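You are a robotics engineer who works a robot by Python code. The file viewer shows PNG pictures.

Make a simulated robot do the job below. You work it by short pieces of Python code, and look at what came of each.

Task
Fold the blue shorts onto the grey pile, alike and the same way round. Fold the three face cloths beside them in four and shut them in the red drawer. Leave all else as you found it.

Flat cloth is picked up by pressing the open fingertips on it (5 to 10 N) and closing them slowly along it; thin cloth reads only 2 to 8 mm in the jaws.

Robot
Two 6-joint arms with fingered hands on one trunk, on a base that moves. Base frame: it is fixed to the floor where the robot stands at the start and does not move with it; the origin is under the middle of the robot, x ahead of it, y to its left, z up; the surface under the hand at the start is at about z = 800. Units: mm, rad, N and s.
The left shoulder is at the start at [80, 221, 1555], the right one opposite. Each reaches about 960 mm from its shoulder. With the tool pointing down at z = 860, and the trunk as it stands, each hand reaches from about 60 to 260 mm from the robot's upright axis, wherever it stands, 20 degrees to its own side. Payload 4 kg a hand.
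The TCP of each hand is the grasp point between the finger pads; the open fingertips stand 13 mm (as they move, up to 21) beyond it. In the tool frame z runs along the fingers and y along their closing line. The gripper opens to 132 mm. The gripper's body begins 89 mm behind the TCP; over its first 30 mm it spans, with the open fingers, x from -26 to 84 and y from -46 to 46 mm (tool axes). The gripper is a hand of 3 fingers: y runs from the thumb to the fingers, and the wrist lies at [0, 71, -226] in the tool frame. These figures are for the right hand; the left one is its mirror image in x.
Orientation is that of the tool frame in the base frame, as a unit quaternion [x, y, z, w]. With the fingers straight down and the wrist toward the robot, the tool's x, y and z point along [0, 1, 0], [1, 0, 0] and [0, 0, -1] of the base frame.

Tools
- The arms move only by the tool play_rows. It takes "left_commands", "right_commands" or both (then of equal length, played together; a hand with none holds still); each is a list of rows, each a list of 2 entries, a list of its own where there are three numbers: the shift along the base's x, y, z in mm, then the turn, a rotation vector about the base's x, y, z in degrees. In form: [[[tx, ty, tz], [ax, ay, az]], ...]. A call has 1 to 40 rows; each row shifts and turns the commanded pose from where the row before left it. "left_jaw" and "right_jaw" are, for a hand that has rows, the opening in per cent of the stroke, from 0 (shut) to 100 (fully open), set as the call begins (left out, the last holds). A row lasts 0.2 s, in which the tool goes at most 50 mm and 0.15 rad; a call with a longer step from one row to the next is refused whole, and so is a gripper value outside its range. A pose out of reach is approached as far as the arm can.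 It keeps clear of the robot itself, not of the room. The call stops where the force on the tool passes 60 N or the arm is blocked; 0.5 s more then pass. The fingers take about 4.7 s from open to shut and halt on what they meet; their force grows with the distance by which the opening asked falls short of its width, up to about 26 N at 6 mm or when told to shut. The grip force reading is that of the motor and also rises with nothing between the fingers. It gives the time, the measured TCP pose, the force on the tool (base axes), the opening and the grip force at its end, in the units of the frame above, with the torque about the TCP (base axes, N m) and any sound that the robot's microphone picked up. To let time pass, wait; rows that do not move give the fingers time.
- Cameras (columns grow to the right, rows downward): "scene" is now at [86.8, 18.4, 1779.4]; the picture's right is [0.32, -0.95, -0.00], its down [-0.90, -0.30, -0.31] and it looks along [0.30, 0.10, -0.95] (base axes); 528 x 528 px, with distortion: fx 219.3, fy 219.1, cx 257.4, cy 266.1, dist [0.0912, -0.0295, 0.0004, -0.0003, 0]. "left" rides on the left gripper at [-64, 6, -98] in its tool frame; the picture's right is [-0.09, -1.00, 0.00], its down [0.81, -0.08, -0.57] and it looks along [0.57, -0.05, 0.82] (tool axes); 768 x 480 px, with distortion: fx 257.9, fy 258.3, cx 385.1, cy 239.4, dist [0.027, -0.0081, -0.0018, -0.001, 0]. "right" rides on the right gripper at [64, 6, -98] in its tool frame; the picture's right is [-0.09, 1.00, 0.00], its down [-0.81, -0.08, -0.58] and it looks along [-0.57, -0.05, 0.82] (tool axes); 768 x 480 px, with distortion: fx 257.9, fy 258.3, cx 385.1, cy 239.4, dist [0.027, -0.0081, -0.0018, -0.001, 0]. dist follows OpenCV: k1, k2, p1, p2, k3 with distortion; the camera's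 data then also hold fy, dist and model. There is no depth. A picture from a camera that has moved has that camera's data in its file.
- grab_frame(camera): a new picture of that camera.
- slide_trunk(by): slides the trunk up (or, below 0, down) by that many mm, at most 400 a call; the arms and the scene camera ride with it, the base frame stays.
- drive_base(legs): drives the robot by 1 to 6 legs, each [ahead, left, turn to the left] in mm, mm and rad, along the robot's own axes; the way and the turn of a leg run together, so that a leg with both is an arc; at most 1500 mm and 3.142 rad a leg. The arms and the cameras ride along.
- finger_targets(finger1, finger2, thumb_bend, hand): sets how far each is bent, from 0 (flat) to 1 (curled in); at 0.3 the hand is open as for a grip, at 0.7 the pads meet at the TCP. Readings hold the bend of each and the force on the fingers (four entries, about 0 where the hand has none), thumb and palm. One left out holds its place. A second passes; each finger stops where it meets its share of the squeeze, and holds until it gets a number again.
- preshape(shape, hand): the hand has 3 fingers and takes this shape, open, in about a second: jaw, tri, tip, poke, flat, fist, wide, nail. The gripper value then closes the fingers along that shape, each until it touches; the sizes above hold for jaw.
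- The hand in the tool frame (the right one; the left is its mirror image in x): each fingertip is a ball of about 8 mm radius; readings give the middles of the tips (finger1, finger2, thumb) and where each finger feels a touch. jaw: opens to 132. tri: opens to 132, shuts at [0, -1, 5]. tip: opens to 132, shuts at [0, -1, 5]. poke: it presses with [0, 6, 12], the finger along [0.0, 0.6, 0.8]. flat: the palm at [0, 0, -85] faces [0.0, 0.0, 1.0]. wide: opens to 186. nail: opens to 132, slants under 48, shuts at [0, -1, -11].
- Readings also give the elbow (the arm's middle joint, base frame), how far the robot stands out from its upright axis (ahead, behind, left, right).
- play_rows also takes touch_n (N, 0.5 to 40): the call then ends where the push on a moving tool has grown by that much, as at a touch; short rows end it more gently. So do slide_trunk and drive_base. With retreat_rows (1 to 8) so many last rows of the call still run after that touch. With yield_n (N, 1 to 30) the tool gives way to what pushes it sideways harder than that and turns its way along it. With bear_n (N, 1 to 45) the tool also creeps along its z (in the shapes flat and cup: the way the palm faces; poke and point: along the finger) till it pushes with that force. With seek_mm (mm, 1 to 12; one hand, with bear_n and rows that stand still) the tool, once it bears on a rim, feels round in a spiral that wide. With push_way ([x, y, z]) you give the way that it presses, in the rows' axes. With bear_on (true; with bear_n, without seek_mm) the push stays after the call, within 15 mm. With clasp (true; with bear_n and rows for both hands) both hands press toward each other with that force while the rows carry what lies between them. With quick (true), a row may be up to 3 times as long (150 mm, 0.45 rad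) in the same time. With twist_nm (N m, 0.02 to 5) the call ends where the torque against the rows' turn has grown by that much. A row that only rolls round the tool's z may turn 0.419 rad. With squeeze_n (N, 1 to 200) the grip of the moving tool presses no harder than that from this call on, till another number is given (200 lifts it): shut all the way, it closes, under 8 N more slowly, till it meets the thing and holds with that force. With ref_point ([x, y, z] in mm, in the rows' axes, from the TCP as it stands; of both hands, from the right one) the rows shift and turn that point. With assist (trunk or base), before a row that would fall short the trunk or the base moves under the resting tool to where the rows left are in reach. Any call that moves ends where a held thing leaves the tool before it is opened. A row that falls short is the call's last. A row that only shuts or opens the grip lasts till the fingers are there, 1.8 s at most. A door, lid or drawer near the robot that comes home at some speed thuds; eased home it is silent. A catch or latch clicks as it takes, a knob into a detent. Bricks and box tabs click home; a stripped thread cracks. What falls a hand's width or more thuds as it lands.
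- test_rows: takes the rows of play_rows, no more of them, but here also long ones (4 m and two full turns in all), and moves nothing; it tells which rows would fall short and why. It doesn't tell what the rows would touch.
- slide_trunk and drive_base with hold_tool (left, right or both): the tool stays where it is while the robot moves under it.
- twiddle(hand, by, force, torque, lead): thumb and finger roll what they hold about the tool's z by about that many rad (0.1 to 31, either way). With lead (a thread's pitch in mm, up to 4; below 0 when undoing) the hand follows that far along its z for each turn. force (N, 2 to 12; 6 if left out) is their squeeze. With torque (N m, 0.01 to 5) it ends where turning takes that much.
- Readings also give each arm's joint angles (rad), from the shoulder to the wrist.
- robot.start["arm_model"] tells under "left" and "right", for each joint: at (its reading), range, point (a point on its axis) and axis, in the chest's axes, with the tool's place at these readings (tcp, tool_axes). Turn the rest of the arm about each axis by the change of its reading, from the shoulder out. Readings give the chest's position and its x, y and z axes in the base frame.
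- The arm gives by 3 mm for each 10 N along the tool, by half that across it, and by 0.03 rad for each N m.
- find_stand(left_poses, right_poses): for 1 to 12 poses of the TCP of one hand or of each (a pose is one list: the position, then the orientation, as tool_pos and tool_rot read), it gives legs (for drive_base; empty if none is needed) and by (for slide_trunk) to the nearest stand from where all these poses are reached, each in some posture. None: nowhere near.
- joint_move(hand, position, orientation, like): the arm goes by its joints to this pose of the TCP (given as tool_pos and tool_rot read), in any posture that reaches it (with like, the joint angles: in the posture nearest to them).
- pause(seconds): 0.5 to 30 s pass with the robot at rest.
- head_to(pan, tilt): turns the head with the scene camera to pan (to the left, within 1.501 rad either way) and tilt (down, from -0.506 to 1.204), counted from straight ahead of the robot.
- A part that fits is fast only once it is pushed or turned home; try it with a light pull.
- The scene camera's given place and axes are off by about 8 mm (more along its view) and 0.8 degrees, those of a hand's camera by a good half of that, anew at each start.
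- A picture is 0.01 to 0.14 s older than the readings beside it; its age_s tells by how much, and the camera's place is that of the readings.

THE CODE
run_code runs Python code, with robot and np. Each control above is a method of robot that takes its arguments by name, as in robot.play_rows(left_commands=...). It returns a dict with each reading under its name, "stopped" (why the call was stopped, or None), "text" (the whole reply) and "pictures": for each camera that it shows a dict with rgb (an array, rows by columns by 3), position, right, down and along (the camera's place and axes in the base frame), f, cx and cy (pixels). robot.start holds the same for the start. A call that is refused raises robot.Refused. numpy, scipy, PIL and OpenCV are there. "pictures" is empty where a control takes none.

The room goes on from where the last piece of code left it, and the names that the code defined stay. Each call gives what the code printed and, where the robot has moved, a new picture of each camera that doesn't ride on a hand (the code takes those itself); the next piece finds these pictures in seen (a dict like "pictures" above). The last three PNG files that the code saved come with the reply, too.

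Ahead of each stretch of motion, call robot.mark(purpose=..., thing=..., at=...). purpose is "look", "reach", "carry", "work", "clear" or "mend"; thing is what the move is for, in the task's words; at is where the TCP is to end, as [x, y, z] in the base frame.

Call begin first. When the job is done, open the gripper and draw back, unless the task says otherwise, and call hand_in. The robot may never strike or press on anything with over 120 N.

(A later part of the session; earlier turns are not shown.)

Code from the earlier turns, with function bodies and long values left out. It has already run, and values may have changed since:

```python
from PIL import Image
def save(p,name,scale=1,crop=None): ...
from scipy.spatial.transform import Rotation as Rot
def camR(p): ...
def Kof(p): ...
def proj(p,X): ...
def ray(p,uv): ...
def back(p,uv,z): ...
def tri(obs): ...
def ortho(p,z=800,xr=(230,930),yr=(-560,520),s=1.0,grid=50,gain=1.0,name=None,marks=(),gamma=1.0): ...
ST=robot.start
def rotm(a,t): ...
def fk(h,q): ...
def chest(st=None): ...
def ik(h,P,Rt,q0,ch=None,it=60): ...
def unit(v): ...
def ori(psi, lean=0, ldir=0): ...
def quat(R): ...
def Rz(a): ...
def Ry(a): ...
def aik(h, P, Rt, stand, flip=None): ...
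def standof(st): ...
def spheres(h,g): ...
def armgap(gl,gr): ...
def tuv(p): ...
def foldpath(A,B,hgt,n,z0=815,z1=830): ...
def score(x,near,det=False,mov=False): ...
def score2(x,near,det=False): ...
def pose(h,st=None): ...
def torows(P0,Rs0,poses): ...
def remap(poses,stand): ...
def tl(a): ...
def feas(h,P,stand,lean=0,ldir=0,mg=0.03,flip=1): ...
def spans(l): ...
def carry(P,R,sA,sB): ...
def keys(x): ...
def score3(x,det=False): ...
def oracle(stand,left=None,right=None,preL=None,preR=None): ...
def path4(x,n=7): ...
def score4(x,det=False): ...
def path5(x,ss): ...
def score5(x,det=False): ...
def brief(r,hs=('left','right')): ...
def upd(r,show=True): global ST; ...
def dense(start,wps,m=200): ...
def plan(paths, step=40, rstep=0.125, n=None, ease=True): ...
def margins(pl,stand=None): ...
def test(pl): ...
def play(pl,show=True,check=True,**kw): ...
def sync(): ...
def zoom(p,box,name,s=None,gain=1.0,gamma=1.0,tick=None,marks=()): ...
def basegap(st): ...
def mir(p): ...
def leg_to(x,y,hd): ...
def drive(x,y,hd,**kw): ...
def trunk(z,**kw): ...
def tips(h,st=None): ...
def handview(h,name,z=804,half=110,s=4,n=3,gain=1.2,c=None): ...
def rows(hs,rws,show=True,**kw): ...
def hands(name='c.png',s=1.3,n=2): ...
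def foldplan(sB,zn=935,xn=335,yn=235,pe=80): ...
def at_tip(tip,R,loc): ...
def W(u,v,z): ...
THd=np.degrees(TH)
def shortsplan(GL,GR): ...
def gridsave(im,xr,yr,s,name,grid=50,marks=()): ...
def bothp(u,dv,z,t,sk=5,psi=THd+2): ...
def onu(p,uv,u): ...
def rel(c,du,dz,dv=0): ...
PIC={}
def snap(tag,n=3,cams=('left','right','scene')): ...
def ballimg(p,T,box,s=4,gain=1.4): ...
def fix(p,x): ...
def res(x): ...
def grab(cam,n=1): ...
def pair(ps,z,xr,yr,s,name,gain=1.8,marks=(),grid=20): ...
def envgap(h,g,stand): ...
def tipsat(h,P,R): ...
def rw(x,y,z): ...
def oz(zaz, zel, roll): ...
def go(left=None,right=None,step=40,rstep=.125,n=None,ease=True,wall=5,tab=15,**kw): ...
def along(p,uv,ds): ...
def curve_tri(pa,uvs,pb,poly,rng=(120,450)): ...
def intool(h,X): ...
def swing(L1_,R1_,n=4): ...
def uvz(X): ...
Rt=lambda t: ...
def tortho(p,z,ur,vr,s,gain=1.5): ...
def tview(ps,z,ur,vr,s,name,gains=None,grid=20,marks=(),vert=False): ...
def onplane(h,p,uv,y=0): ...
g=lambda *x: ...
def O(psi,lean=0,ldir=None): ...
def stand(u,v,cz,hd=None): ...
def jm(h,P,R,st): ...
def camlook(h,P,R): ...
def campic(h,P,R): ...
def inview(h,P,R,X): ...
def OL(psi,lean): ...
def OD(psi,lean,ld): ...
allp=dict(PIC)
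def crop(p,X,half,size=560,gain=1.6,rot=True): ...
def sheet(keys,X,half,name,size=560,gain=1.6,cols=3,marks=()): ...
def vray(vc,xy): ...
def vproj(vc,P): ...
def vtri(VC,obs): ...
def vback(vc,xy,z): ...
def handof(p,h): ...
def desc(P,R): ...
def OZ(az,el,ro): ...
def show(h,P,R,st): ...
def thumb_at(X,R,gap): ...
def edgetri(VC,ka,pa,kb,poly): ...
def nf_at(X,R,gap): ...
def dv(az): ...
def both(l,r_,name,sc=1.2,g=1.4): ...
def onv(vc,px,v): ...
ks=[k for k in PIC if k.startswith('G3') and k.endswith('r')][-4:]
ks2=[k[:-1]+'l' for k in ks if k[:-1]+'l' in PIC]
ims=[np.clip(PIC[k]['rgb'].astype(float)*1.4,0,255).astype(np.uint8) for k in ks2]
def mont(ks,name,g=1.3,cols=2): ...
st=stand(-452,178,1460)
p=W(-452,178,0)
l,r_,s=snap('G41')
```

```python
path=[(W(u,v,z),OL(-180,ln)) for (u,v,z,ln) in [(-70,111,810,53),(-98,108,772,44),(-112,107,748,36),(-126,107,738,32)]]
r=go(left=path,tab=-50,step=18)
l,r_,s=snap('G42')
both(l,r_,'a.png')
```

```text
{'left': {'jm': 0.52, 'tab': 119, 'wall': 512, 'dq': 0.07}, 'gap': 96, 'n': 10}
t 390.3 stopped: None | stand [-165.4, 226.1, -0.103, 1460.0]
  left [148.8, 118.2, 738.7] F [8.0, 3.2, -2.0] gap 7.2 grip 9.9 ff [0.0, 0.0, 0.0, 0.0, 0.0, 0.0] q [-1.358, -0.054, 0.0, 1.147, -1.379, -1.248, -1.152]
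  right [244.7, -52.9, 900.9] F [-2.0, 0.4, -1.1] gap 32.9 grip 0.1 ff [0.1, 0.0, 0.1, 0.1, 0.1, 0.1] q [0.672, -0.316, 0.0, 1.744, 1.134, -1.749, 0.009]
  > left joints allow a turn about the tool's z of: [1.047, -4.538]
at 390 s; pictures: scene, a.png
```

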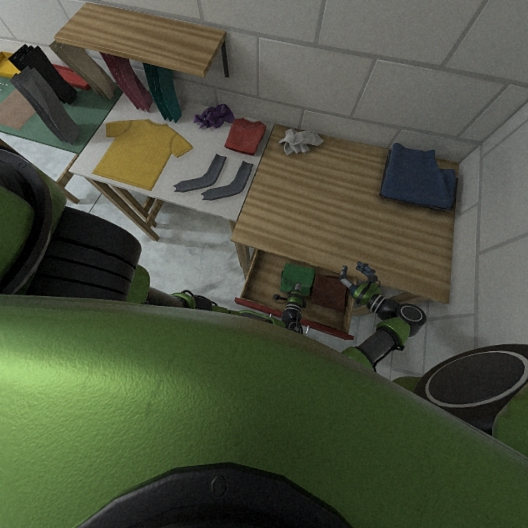

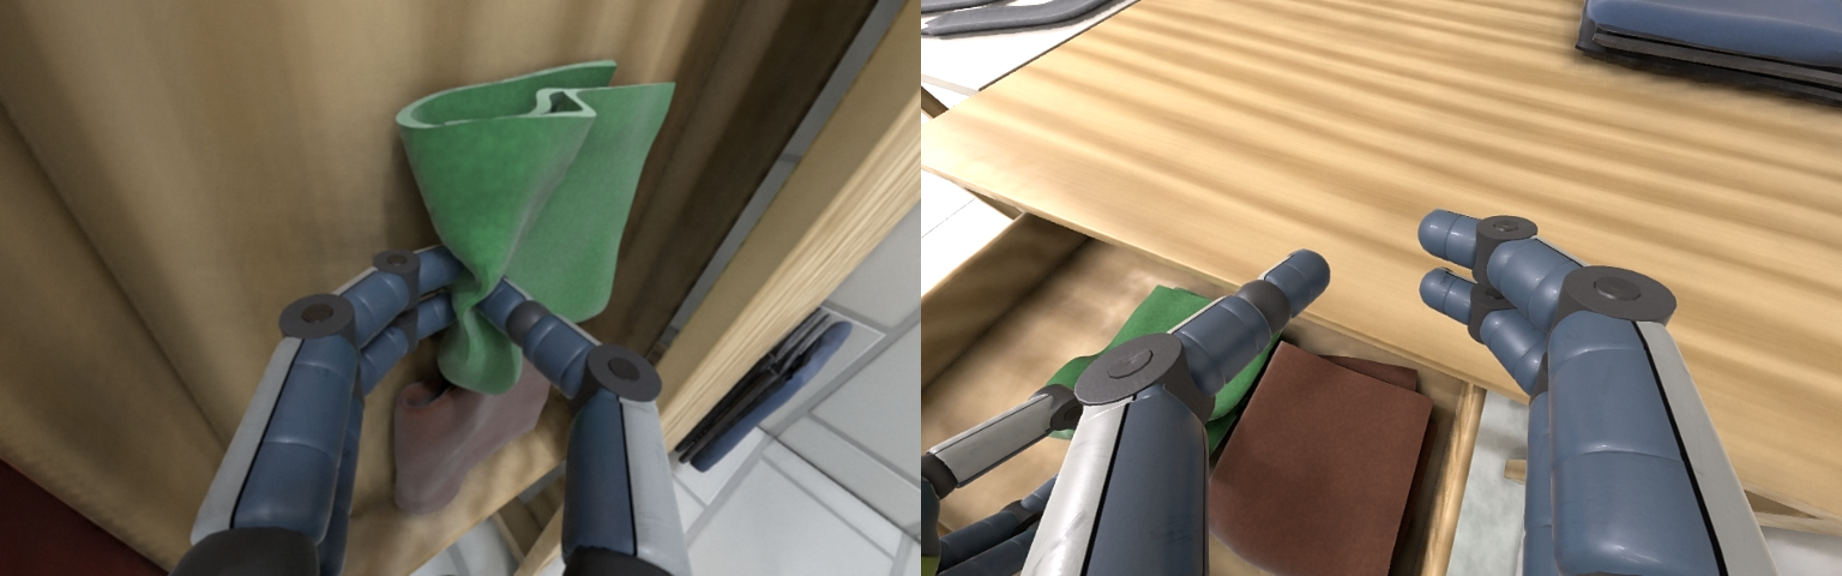

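```python
zoom(l,(310,20,600,300),'a.png',s=4,gain=1.8)
tview([l,r_],708,(-180,60),(0,240),2.6,'b.png',gains=[1.8,1.6])
```

```text
at 390 s; pictures: a.png, b.png
```

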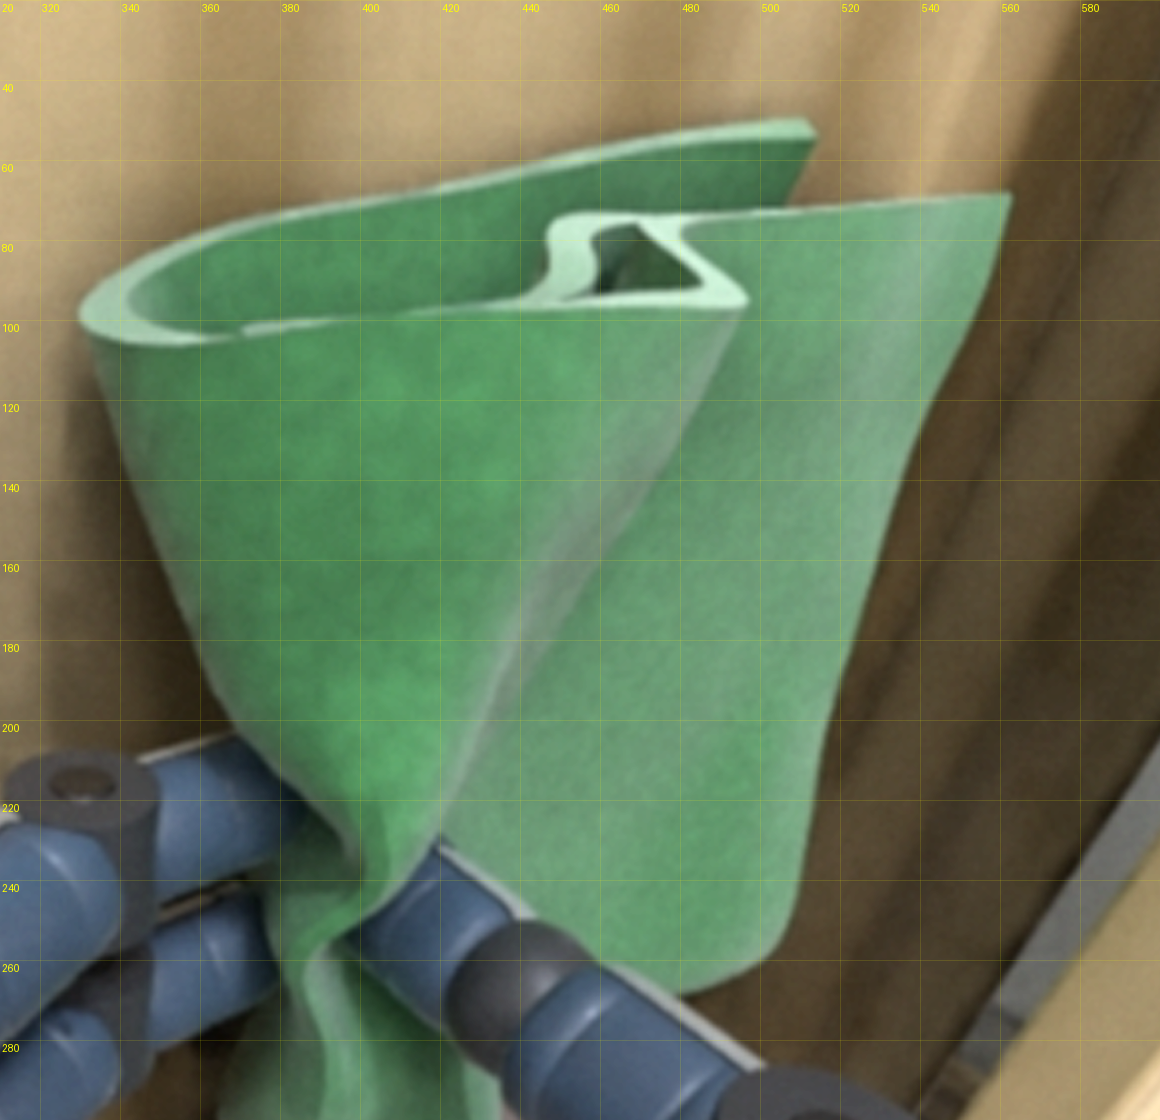

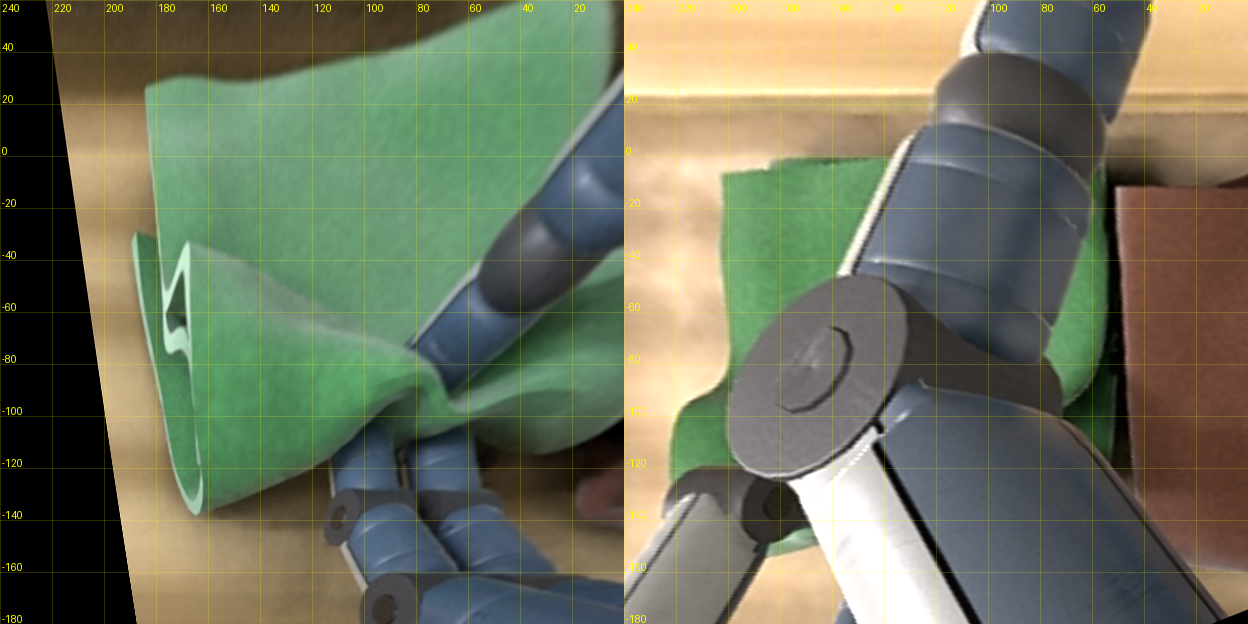

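```python
robot.mark(purpose='clear',thing='green face cloth',at=W(-150,107,830).tolist())
r=rows(['left'],[[[0,0,0],[0,0,0]]]*4,left_jaw=30,squeeze_n=200)
path=[(W(u,107,z),OL(-180,ln)) for (u,z,ln) in [(-140,756,31),(-153,795,30),(-152,830,28)]]
r=go(left=path,tab=-50,step=22)
l,r_,s=snap('G43')
both(l,r_,'a.png')
```

```text
t 391.8 stopped: None | stand [-165.4, 226.0, -0.103, 1460.0]
  left [148.8, 118.4, 738.6] F [7.7, 3.3, -2.2] gap 40.5 grip 0.0 ff [0.0, 0.0, 0.0, 0.1, 0.1, 0.0] q [-1.358, -0.054, 0.0, 1.147, -1.377, -1.248, -1.154]
  right [244.7, -52.9, 900.8] F [-1.8, 0.6, -1.0] gap 32.9 grip 0.1 ff [0.0, 0.0, 0.0, 0.0, 0.1, 0.0] q [0.672, -0.316, 0.0, 1.744, 1.134, -1.749, 0.009]
  > left joints allow a turn about the tool's z of: [1.047, -4.538]
{'left': {'jm': 0.45, 'tab': 137, 'wall': 512, 'dq': 0.08}, 'gap': 58, 'n': 7}
t 393.7 stopped: None | stand [-165.5, 226.1, -0.103, 1460.0]
  left [124.3, 121.3, 829.5] F [7.3, 3.6, -2.5] gap 40.5 grip 0.1 ff [0.0, 0.0, 0.0, 0.0, 0.1, 0.0] q [-1.403, -0.183, 0.0, 1.602, -1.211, -1.361, -1.485]
  right [244.7, -52.9, 900.9] F [-2.1, 0.6, -1.3] gap 32.9 grip 0.0 ff [0.0, 0.0, 0.0, 0.0, 0.0, 0.0] q [0.672, -0.316, 0.0, 1.744, 1.134, -1.749, 0.009]
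  > left joints allow a turn about the tool's z of: [1.222, -1.222]
at 394 s; pictures: scene, a.png
```

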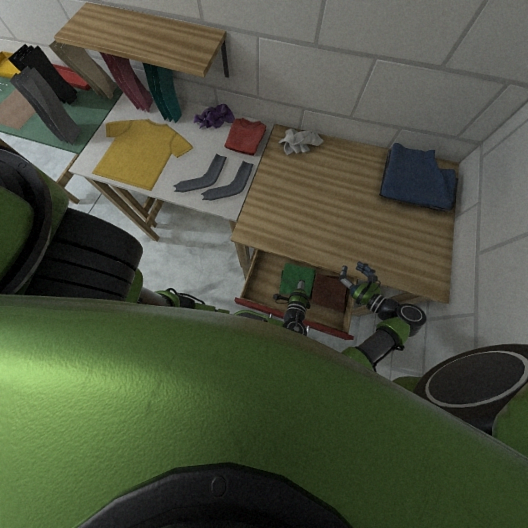

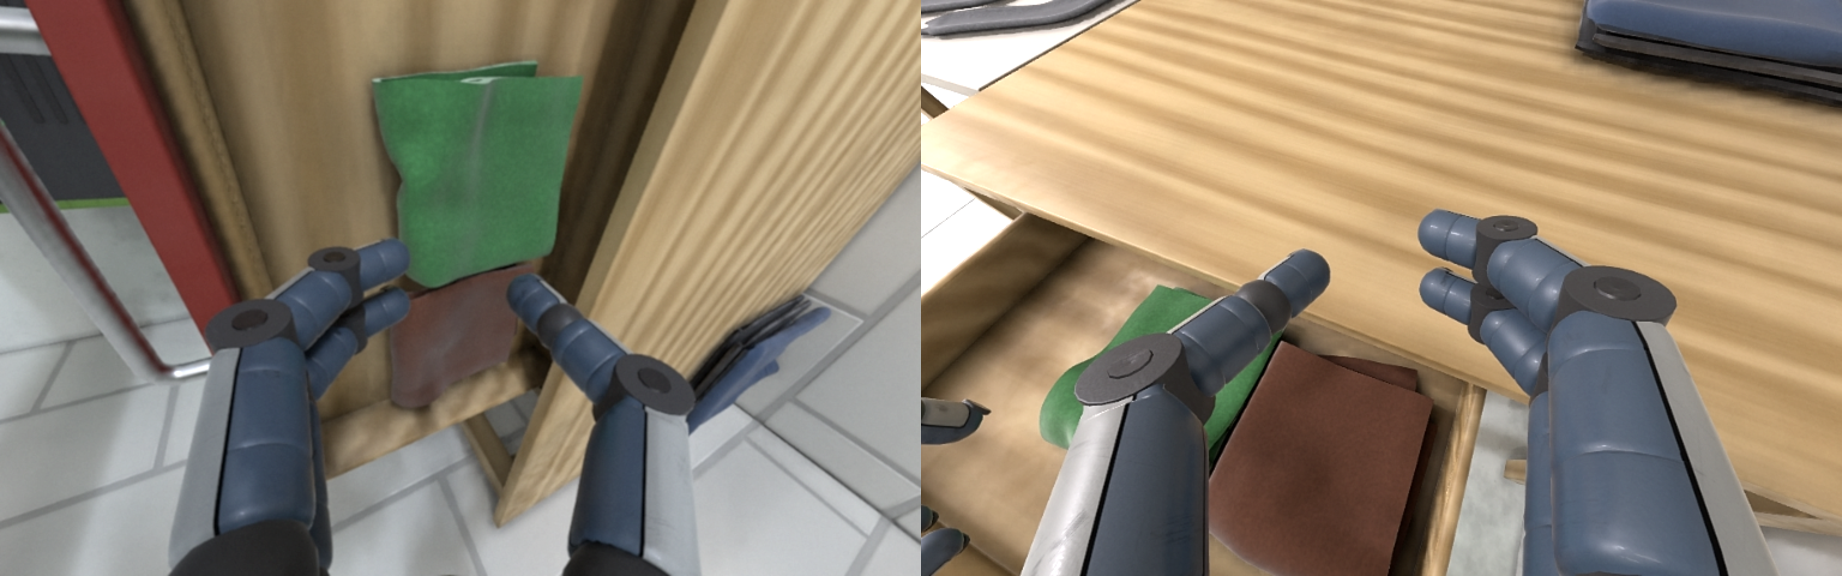

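```python
zoom(l,(290,30,520,260),'a.png',s=5,gain=1.8)
tview([l,r_],720,(-190,50),(-130,240),2.2,'b.png',gains=[1.8,1.6])
```

```text
at 394 s; pictures: a.png, b.png
```

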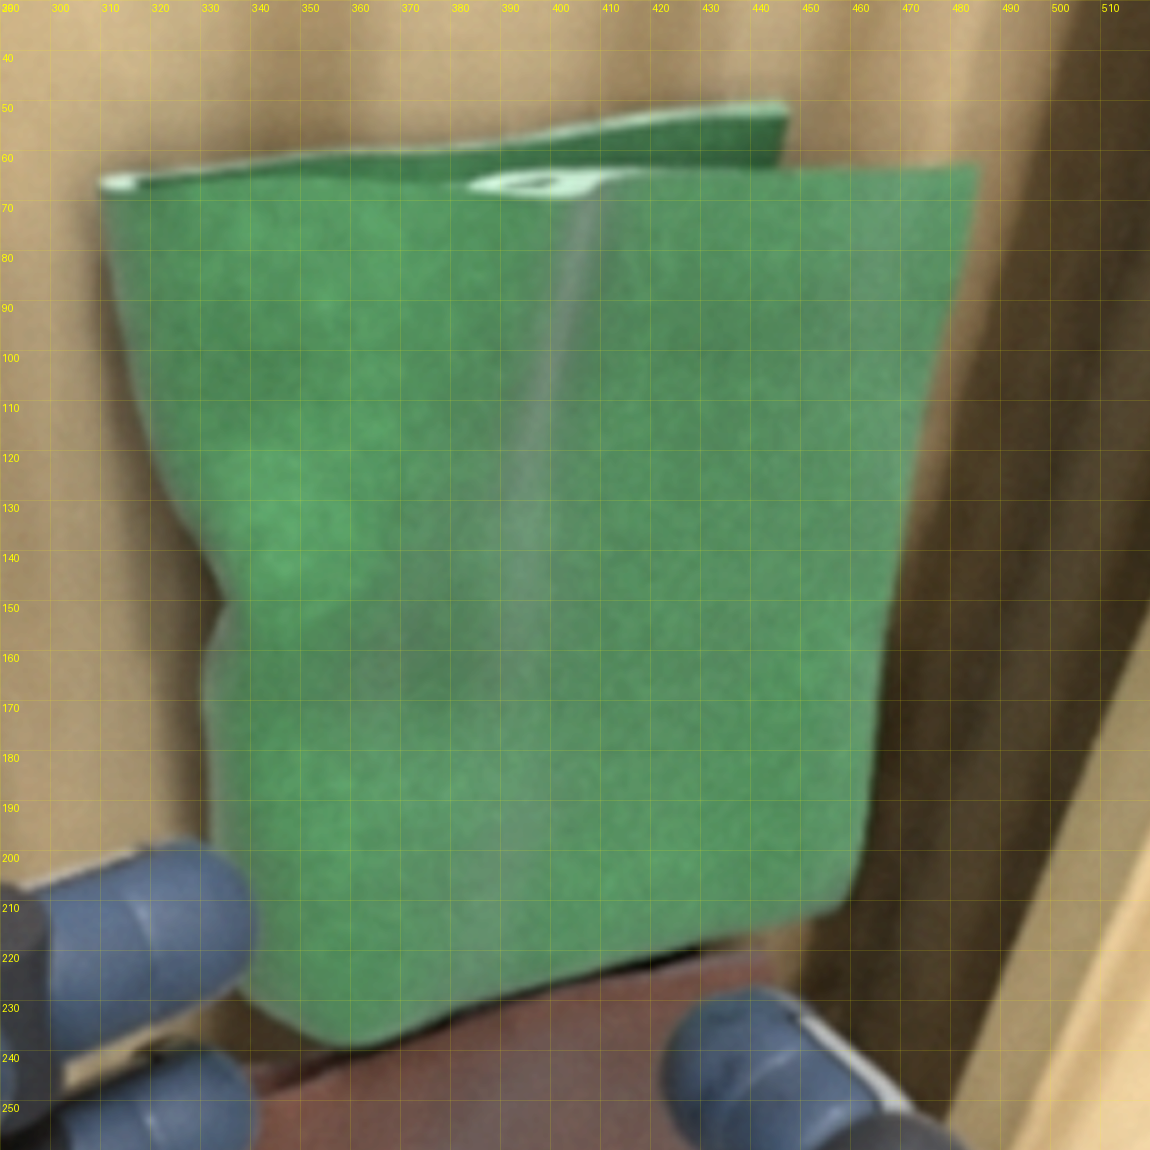

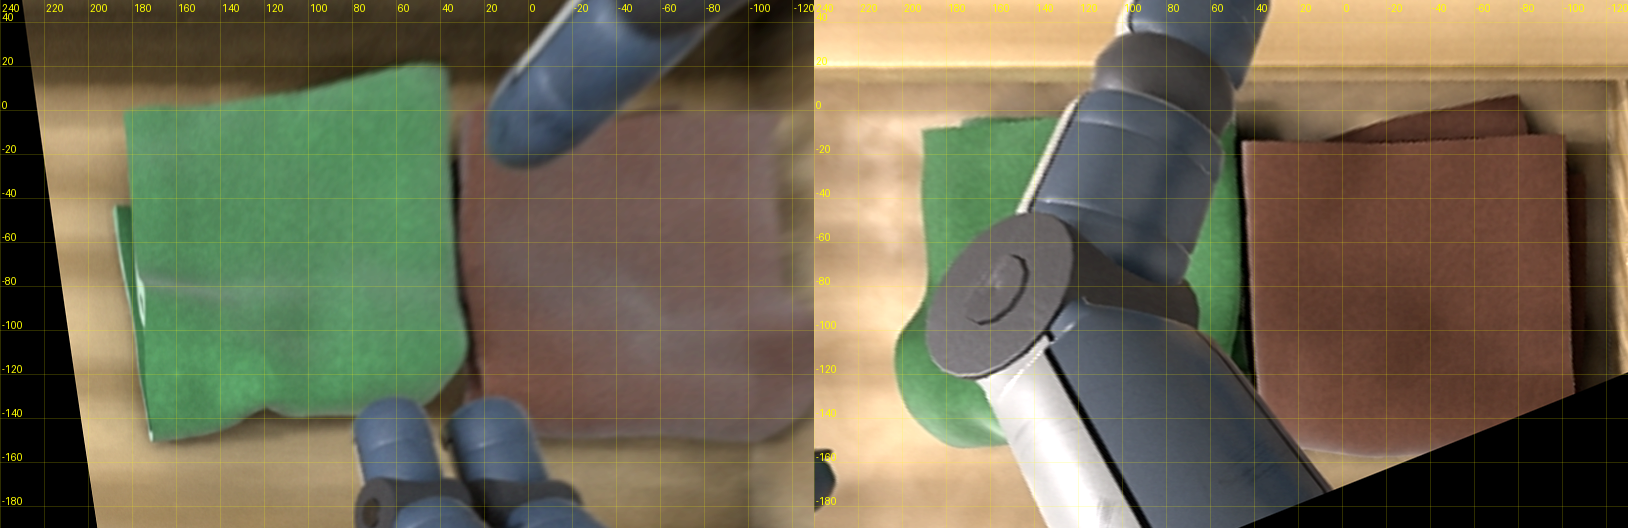

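```python
X=W(585,300,825)
cand=[]
for k,p in list(PIC.items())+[(k,allp[k]) for k in ['R1c','R2c','R3c','S0c']]:
    try:
        a=proj(p,X)
    except Exception as e:
        continue
    d=X-np.array(p['position']);dist=np.linalg.norm(d);fr=d@np.array(p['along'])
    h,w=p['rgb'].shape[:2]
    a=np.ravel(a)
    if fr>0 and 30<a[0]<w-30 and 30<a[1]<h-30 and fr/dist>.5: cand.append((int(dist),k,np.round(a).astype(int).tolist(),np.round(uvz(p['position'])).tolist()))
cand.sort()
for c in cand[:45]: print(c)
```

```text
(321, 'G26l', [358, 139], [332.0, 219.0, 1006.0])
(322, 'R2c', [501, 169], [304.0, 262.0, 979.0])
(358, 'G25l', [339, 133], [289.0, 215.0, 1008.0])
(379, 'b15l', [338, 181], [287.0, 152.0, 1007.0])
(384, 'G29l', [447, 432], [231.0, 206.0, 943.0])
(396, 'G36l', [490, 428], [218.0, 213.0, 948.0])
(403, 'G27l', [246, 106], [192.0, 244.0, 898.0])
(417, 'G21l', [144, 203], [235.0, 199.0, 1029.0])
(417, 'G22l', [143, 202], [235.0, 199.0, 1029.0])
(436, 'G20l', [133, 294], [262.0, 212.0, 1105.0])
(454, 'G10l', [134, 148], [157.0, 359.0, 966.0])
(454, 'G11l', [135, 148], [157.0, 359.0, 966.0])
(454, 'G12l', [134, 148], [157.0, 359.0, 966.0])
(454, 'G1l', [134, 148], [157.0, 359.0, 966.0])
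(454, 'G2l', [134, 148], [157.0, 359.0, 966.0])
(454, 'G3l', [134, 148], [157.0, 359.0, 966.0])
(454, 'G4l', [134, 148], [157.0, 359.0, 965.0])
(454, 'G5l', [134, 148], [157.0, 359.0, 965.0])
(454, 'G6l', [134, 148], [157.0, 359.0, 965.0])
(454, 'G7l', [134, 148], [157.0, 359.0, 966.0])
(454, 'G8l', [134, 148], [157.0, 359.0, 966.0])
(454, 'G9l', [134, 148], [157.0, 359.0, 965.0])
(455, 'G0l', [134, 149], [156.0, 359.0, 966.0])
(455, 'G13l', [135, 149], [156.0, 359.0, 966.0])
(478, 'b16l', [252, 165], [141.0, 138.0, 897.0])
(486, 'G28l', [252, 97], [117.0, 244.0, 945.0])
(492, 'G18l', [164, 350], [276.0, 216.0, 1200.0])
(492, 'G19l', [164, 351], [276.0, 216.0, 1200.0])
(510, 'b13r', [522, 169], [192.0, 47.0, 1030.0])
(511, 'b12r', [532, 176], [185.0, 63.0, 1039.0])
(517, 'G16l', [201, 239], [179.0, 259.0, 1142.0])
(517, 'G17_0', [201, 239], [179.0, 259.0, 1142.0])
(517, 'G17_1', [201, 239], [179.0, 259.0, 1142.0])
(520, 'b11r', [530, 197], [186.0, 73.0, 1072.0])
(552, 'b10r', [526, 233], [186.0, 89.0, 1144.0])
(553, 'b17l', [269, 149], [70.0, 137.0, 942.0])
(553, 'b1l', [215, 213], [169.0, 4.0, 1038.0])
(553, 'b2l', [215, 213], [169.0, 4.0, 1038.0])
(579, 'b10l', [555, 381], [158.0, 233.0, 1211.0])
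(579, 'b11l', [555, 380], [158.0, 233.0, 1211.0])
(579, 'b12l', [555, 380], [157.0, 233.0, 1211.0])
(579, 'b13l', [555, 381], [157.0, 233.0, 1211.0])
(579, 'b8l', [556, 381], [158.0, 232.0, 1211.0])
(579, 'b9l', [555, 381], [158.0, 233.0, 1211.0])
(579, 'b9r', [514, 222], [171.0, 51.0, 1145.0])
at 394 s; pictures: none, as the robot has not moved
```

```python
Gavg=dict(PIC['G1l']); Gavg['rgb']=np.mean([PIC['G%dl'%i]['rgb'].astype(float) for i in [1,2,3,4,5,6,7,8,9,10,11,12]],0).astype(np.uint8); PIC['Gavg']=Gavg
VC=sheet(['R2c','G26l','Gavg','b15l','G27l','G20l'],X,135,'a.png',size=640,gain=1.25,cols=3)
```

```text
at 394 s; pictures: a.png
```

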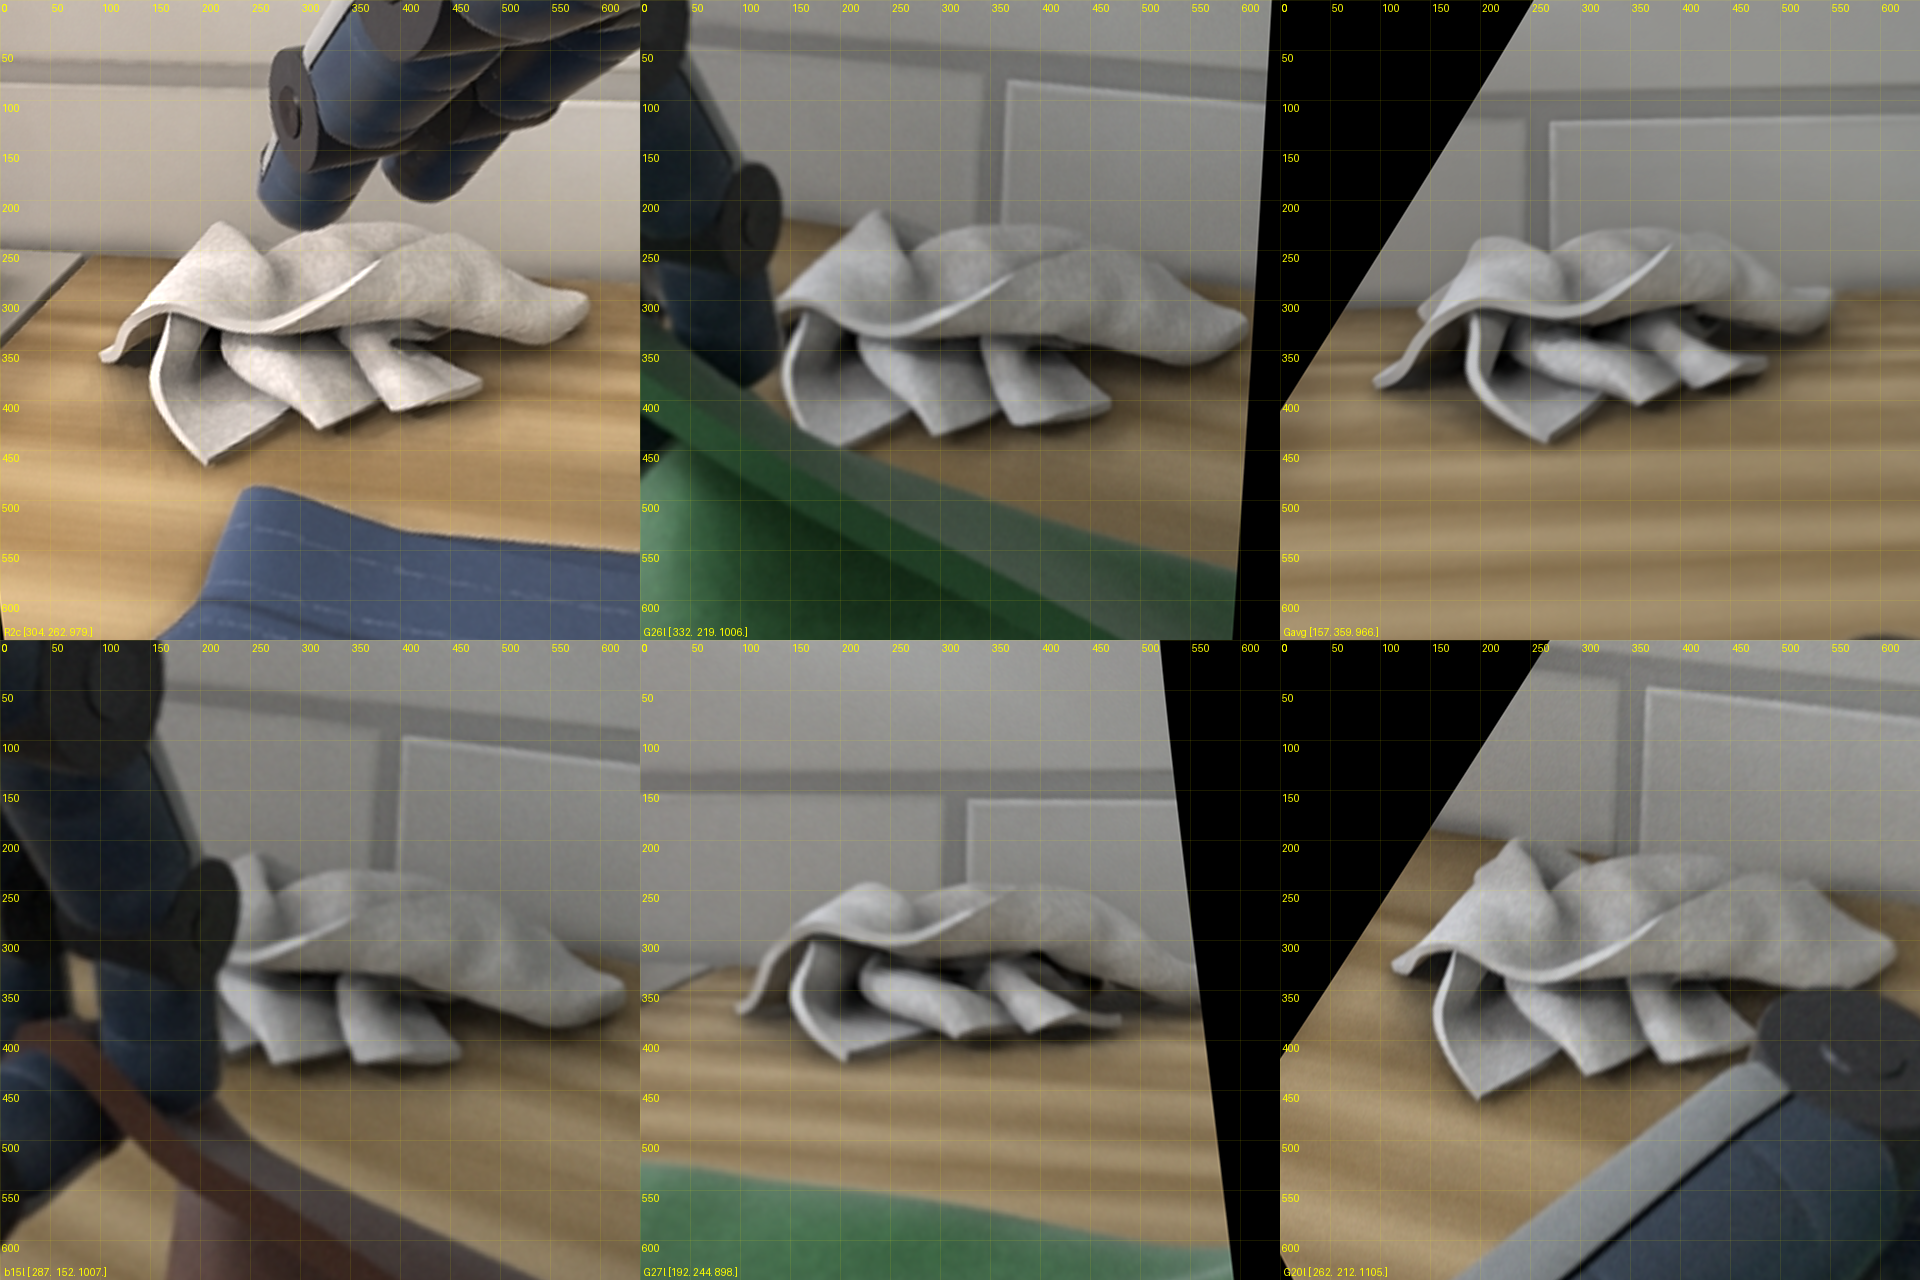

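```python
A=vtri(VC,{'R2c':(101,358),'Gavg':(94,383),'G27l':(97,370),'G20l':(113,328)});print('A',A)
B=vtri(VC,{'R2c':(205,463),'Gavg':(266,442),'G27l':(206,420),'G20l':(198,459),'G26l':(198,446)});print('B',B)
VC2=sheet(['R2c','Gavg','G27l','G20l','b1l','b9r'],W(555,365,820),70,'a.png',size=640,gain=1.25,cols=3)
```

```text
[579. 396. 803.] [array([ 3., -2.]), array([-3.,  3.]), array([ 2., -3.]), array([-2.,  2.])]
A [879.29424082 338.41224423 802.55193968]
[520. 331. 800.] [array([ 7., -4.]), array([-6.,  1.]), array([ 4., -2.]), array([ 2., -1.]), array([-8.,  6.])]
B [813.86022297 279.78626382 799.5185947 ]
at 394 s; pictures: a.png
```

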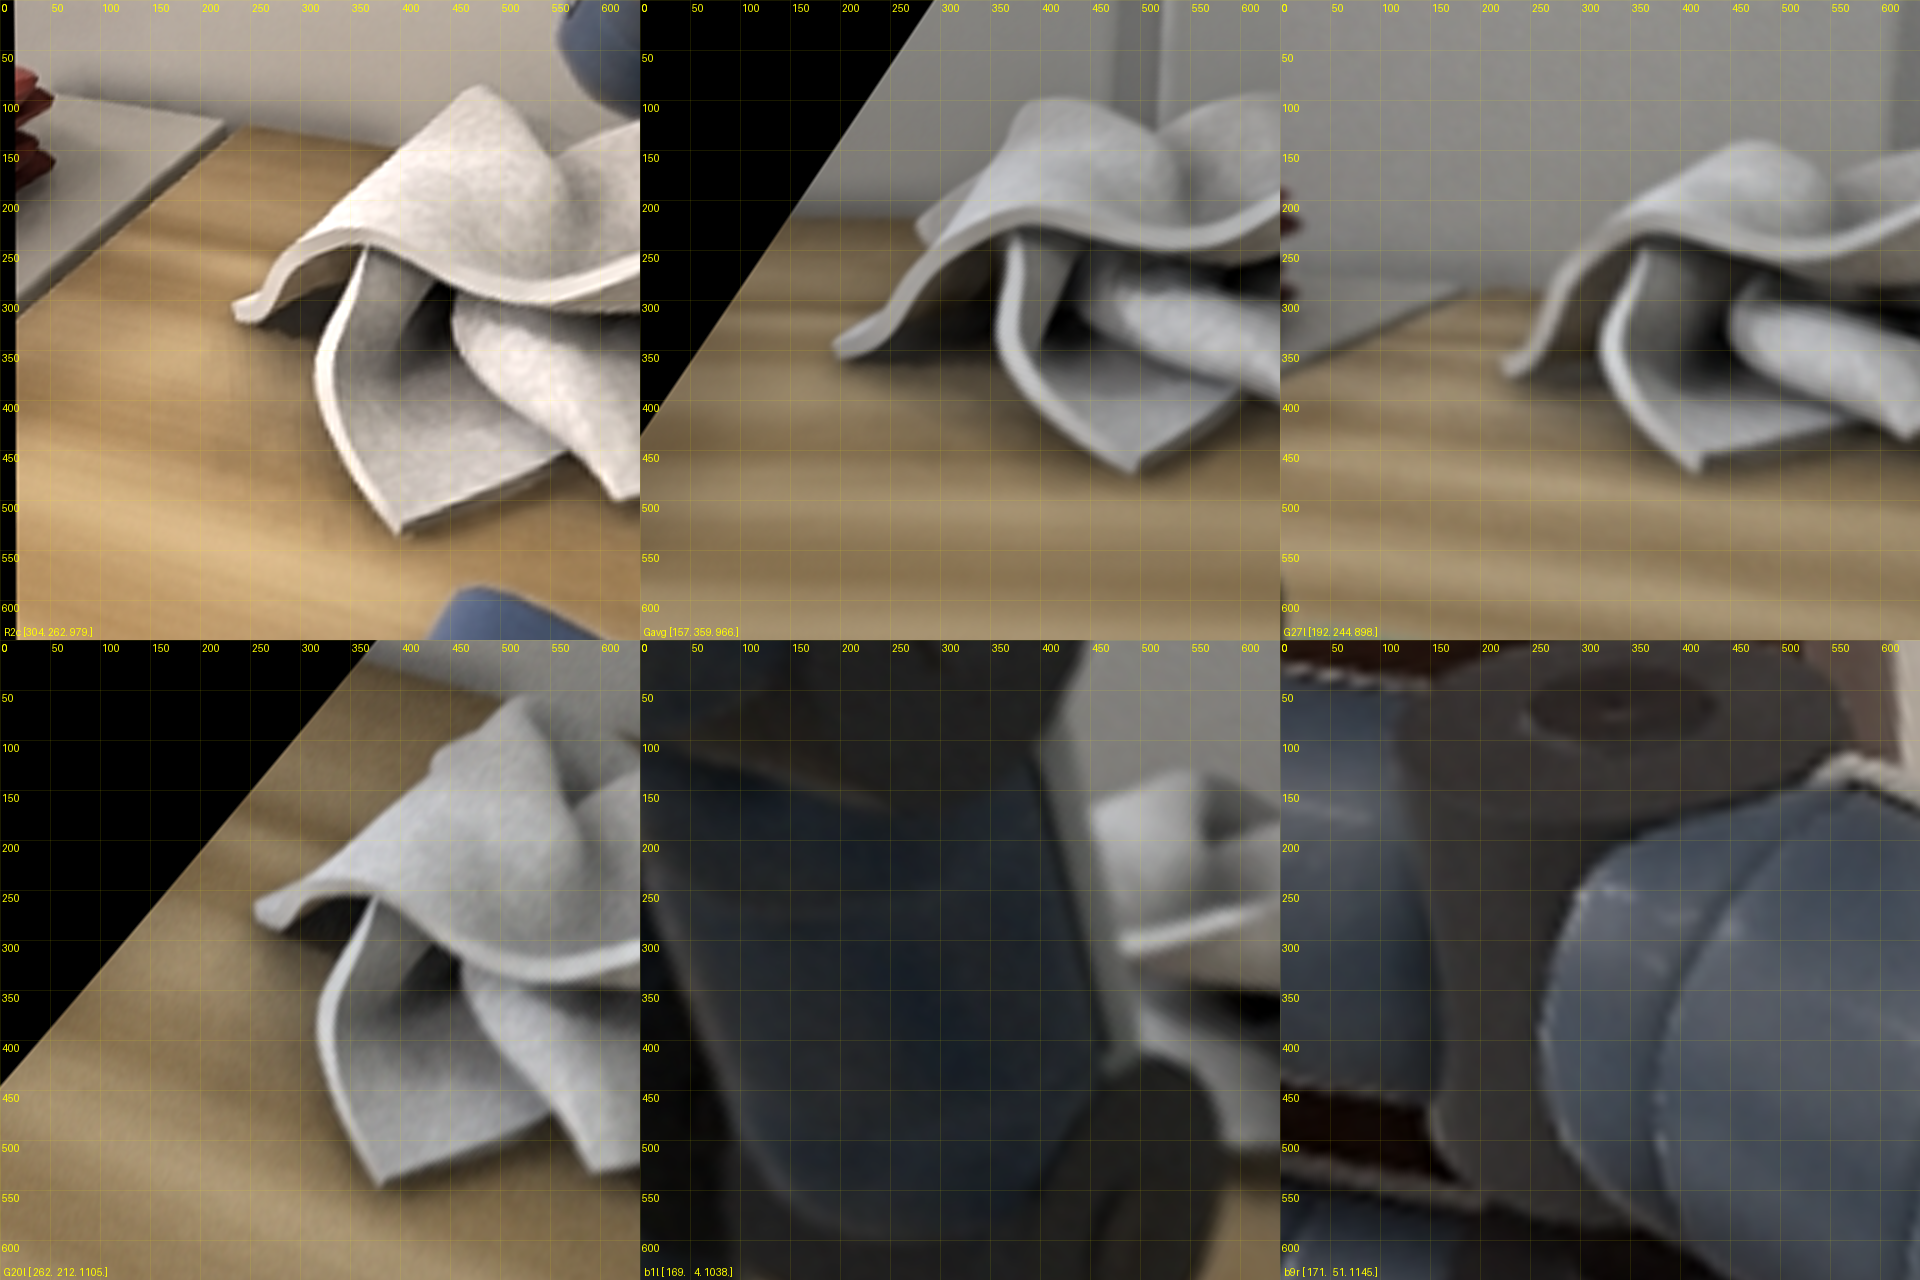

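```python
print('top edge')
eA=edgetri(VC2,'Gavg',[(198,348),(235,328),(265,290),(295,252),(335,225),(385,212),(450,225),(530,238),(600,222)],'G20l',[(258,268),(275,282),(295,262),(320,247),(355,246),(395,262),(450,300),(520,328),(580,324),(640,308)])
print('B edge')
eB=edgetri(VC2,'Gavg',[(490,468),(445,442),(405,408),(378,372),(366,330),(370,280),(377,240)],'G20l',[(378,542),(355,500),(335,455),(325,400),(330,360),(350,310),(376,258)])
print('B edge R2c/G20l')
eB2=edgetri(VC2,'R2c',[(398,530),(370,490),(340,440),(324,390),(328,340),(348,295),(367,248)],'Gavg',[(490,468),(445,442),(405,408),(378,372),(366,330),(370,280),(377,240)])
for k,xy in [('R2c',(568,452)),('G20l',(555,470)),('Gavg',(598,385))]: print(uvz(vback(VC2[k],xy,803)))
for k,xy in [('R2c',(398,527)),('G20l',(378,540)),('Gavg',(492,465)),('G27l',(415,460))]: print(uvz(vback(VC2[k],xy,803)))
for k,xy in [('R2c',(620,498)),('G20l',(595,528)),('G27l',(622,435))]: print(uvz(vback(VC2[k],xy,806)))
```

```text
top edge
(198, 348) 0.05 [581. 394. 803.]
(235, 328) 0.0 [571. 385. 812.]
(265, 290) 0.0 [565. 377. 823.]
(295, 252) 0.07 [542. 370. 840.]
(335, 225) 0.04 [555. 362. 842.]
(385, 212) 0.13 [553. 351. 845.]
(450, 225) 0.21 [551. 337. 843.]
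(530, 238) 0.16 [551. 320. 840.]
(600, 222) 0.05 [557. 305. 842.]
B edge
(490, 468) 1.27 [515. 330. 803.]
(445, 442) 0.08 [522. 339. 806.]
(405, 408) 0.09 [528. 347. 811.]
(378, 372) 0.05 [534. 352. 816.]
(366, 330) 0.07 [540. 355. 823.]
(370, 280) 0.09 [547. 354. 832.]
(377, 240) 0.08 [554. 353. 839.]
B edge R2c/G20l
(398, 530) 0.14 [511. 331. 805.]
(370, 490) 0.15 [518. 339. 807.]
(340, 440) 0.13 [523. 348. 813.]
(324, 390) 0.01 [529. 353. 820.]
(328, 340) 0.07 [535. 355. 828.]
(348, 295) 0.07 [543. 354. 835.]
(367, 248) 2.02 [553. 354. 841.]
[551. 307. 803.]
[552. 307. 803.]
[560. 303. 803.]
[514. 332. 803.]
[517. 331. 803.]
[516. 329. 803.]
[511. 331. 803.]
[535. 293. 806.]
[538. 292. 806.]
[531. 295. 806.]
at 394 s; pictures: none, as the robot has not moved
```

```python
for cz in [1300,1360]:
    st=stand(-266,320,cz); print('chest',cz)
    for P,R in [(W(545,353,822),OZ(-5,-40,-80)),(W(545,353,822),OZ(-20,-40,-80)),(W(545,353,822),OZ(-10,-50,-85)),(W(578,377,818),OZ(-20,-35,-55)),(W(578,377,818),OZ(-10,-30,-55)),(W(470,365,880),OZ(-12,-35,-75))]:
        show('left',P,R,st)
    for P,R in [(W(538,349,816),OZ(0,-40,50)),(W(538,349,816),OZ(10,-40,60)),(W(330,170,930),OZ(35,-20,85))]:
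        show('right',P,R,st)
print(ST['trunk travel left (down, up)'], uvz(ST['chest position']))
```

```text
chest 1300
left [545. 353. 822.] az-5 el-40 roll-80 jm 0.52 [-0.18  0.6   0.    0.98  0.79 -0.97  0.91] [ 54. 126. 157.]
left [545. 353. 822.] az-20 el-40 roll-80 jm 0.33 [-0.11  0.69  0.    0.82  0.93 -1.18  0.6 ] [ 54. 126. 175.]
left [545. 353. 822.] az-10 el-50 roll-85 jm 0.35 [-0.15  0.71  0.    0.84  0.81 -1.11  0.99] [ 70. 125. 173.]
left [578. 377. 818.] az-20 el-35 roll-55 jm 0.08 [-0.09  0.87  0.    0.5   0.74 -1.15  0.18] [ 42.  93. 197.]
left [578. 377. 818.] az-10 el-30 roll-55 jm 0.25 [-0.13  0.71  0.    0.74  0.71 -1.02  0.36] [ 32.  93. 176.]
left [470. 365. 880.] az-12 el-35 roll-75 jm 0.75 [-0.14  0.36  0.    1.49  0.76 -1.26  0.89] [ 99. 201. 132.]
right [538. 349. 816.] az-0 el-40 roll50 jm 0.34 [-0.32  0.72  0.    0.83  0.43 -1.07  0.84] [ 48. 133. 152.]
right [538. 349. 816.] az10 el-40 roll60 jm 0.33 [-0.27  0.71  0.    0.82  0.62 -1.09  0.7 ] [ 48. 133. 158.]
right [330. 170. 930.] az35 el-20 roll85 jm 0.28 [ 0.27  0.08  0.    1.84  1.29 -1.73  0.49] [ 91. 341. 114.]
chest 1360
left [545. 353. 822.] az-5 el-40 roll-80 jm 0.21 [-0.18  0.66  0.    0.69  0.93 -0.82  0.69] [ 54. 126. 164.]
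left [545. 353. 822.] az-20 el-40 roll-80 jm 0.03 [-0.11  0.82  0.    0.39  1.06 -1.01  0.32] [ 54. 126. 189.]
left [545. 353. 822.] az-10 el-50 roll-85 jm 0.07 [-0.15  0.81  0.    0.49  0.94 -0.94  0.76] [ 70. 125. 183.]
left [578. 377. 818.] az-20 el-35 roll-55 jm -0.21 [-0.09  0.93  0.    0.21  0.83 -0.99 -0.  ] [ 42.  93. 203.]
left [578. 377. 818.] az-10 el-30 roll-55 jm -0.05 [-0.13  0.89  0.    0.21  0.91 -0.77  0.03] [ 32.  93. 195.]
left [470. 365. 880.] az-12 el-35 roll-75 jm 0.87 [-0.14  0.35  0.    1.34  0.81 -1.14  0.76] [104. 201. 131.]
right [538. 349. 816.] az-0 el-40 roll50 jm 0.05 [-0.32  0.82  0.    0.46  0.52 -0.83  0.69] [ 48. 133. 162.]
right [538. 349. 816.] az10 el-40 roll60 jm 0.04 [-0.27  0.82  0.    0.43  0.74 -0.87  0.49] [ 48. 133. 169.]
right [330. 170. 930.] az35 el-20 roll85 jm 0.33 [ 0.27  0.06  0.    1.7   1.26 -1.68  0.32] [125. 341. 110.]
[-713.0, 127.0] [-450.  184. 1460.]
at 394 s; pictures: none, as the robot has not moved
```

```python
mont(['b7l','b7r','b8l','b8r','b10l','b10r','b12l','b12r'],'a.png',1.3)
mont(['G16l','G16r','G18l','G18r','G20l','G20r','G22l','G22r'],'b.png',1.3)
mont(['G23l','G23r','G24l','G24r','G25l','G25r','G27l','G27r'],'c.png',1.3)
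def handof(p,h):
    # tool pose from the camera's data
    sx=-1 if h=='left' else 1
    C=np.array([[-.09,sx*1.0,0],[-sx*.81,-.08,-.575],[-sx*.57,-.05,.82]]).T
    Wd=np.array([p['right'],p['down'],p['along']]).T
    R=Rot.from_matrix(Wd@np.linalg.inv(C)).as_matrix()
    return np.array(p['position'])-R@np.array([sx*64,6,-98]),R
for k in ['b5','b6','b7','b8','b10','b12','b13','b14','G16','G18','G20','G21','G22','G23','G24','G25','G26','G27','G28']:
    print(k,desc(*handof(PIC[k+'l'],'left')),'|',desc(*handof(PIC[k+'r'],'right')))
```

```text
Traceback (most recent call last):
  File "code198", line 2, in <module>
    mont(['G16l','G16r','G18l','G18r','G20l','G20r','G22l','G22r'],'b.png',1.3)
    ~~~~^^^^^^^^^^^^^^^^^^^^^^^^^^^^^^^^^^^^^^^^^^^^^^^^^^^^^^^^^^^^^^^^^^^^^^^
  File "code187", line 2, in mont
    ims=[np.clip(PIC[k]['rgb'].astype(float)*g,0,255).astype(np.uint8) for k in ks]
                 ~~~^^^
KeyError: 'G22r'
at 394 s; pictures: a.png
```

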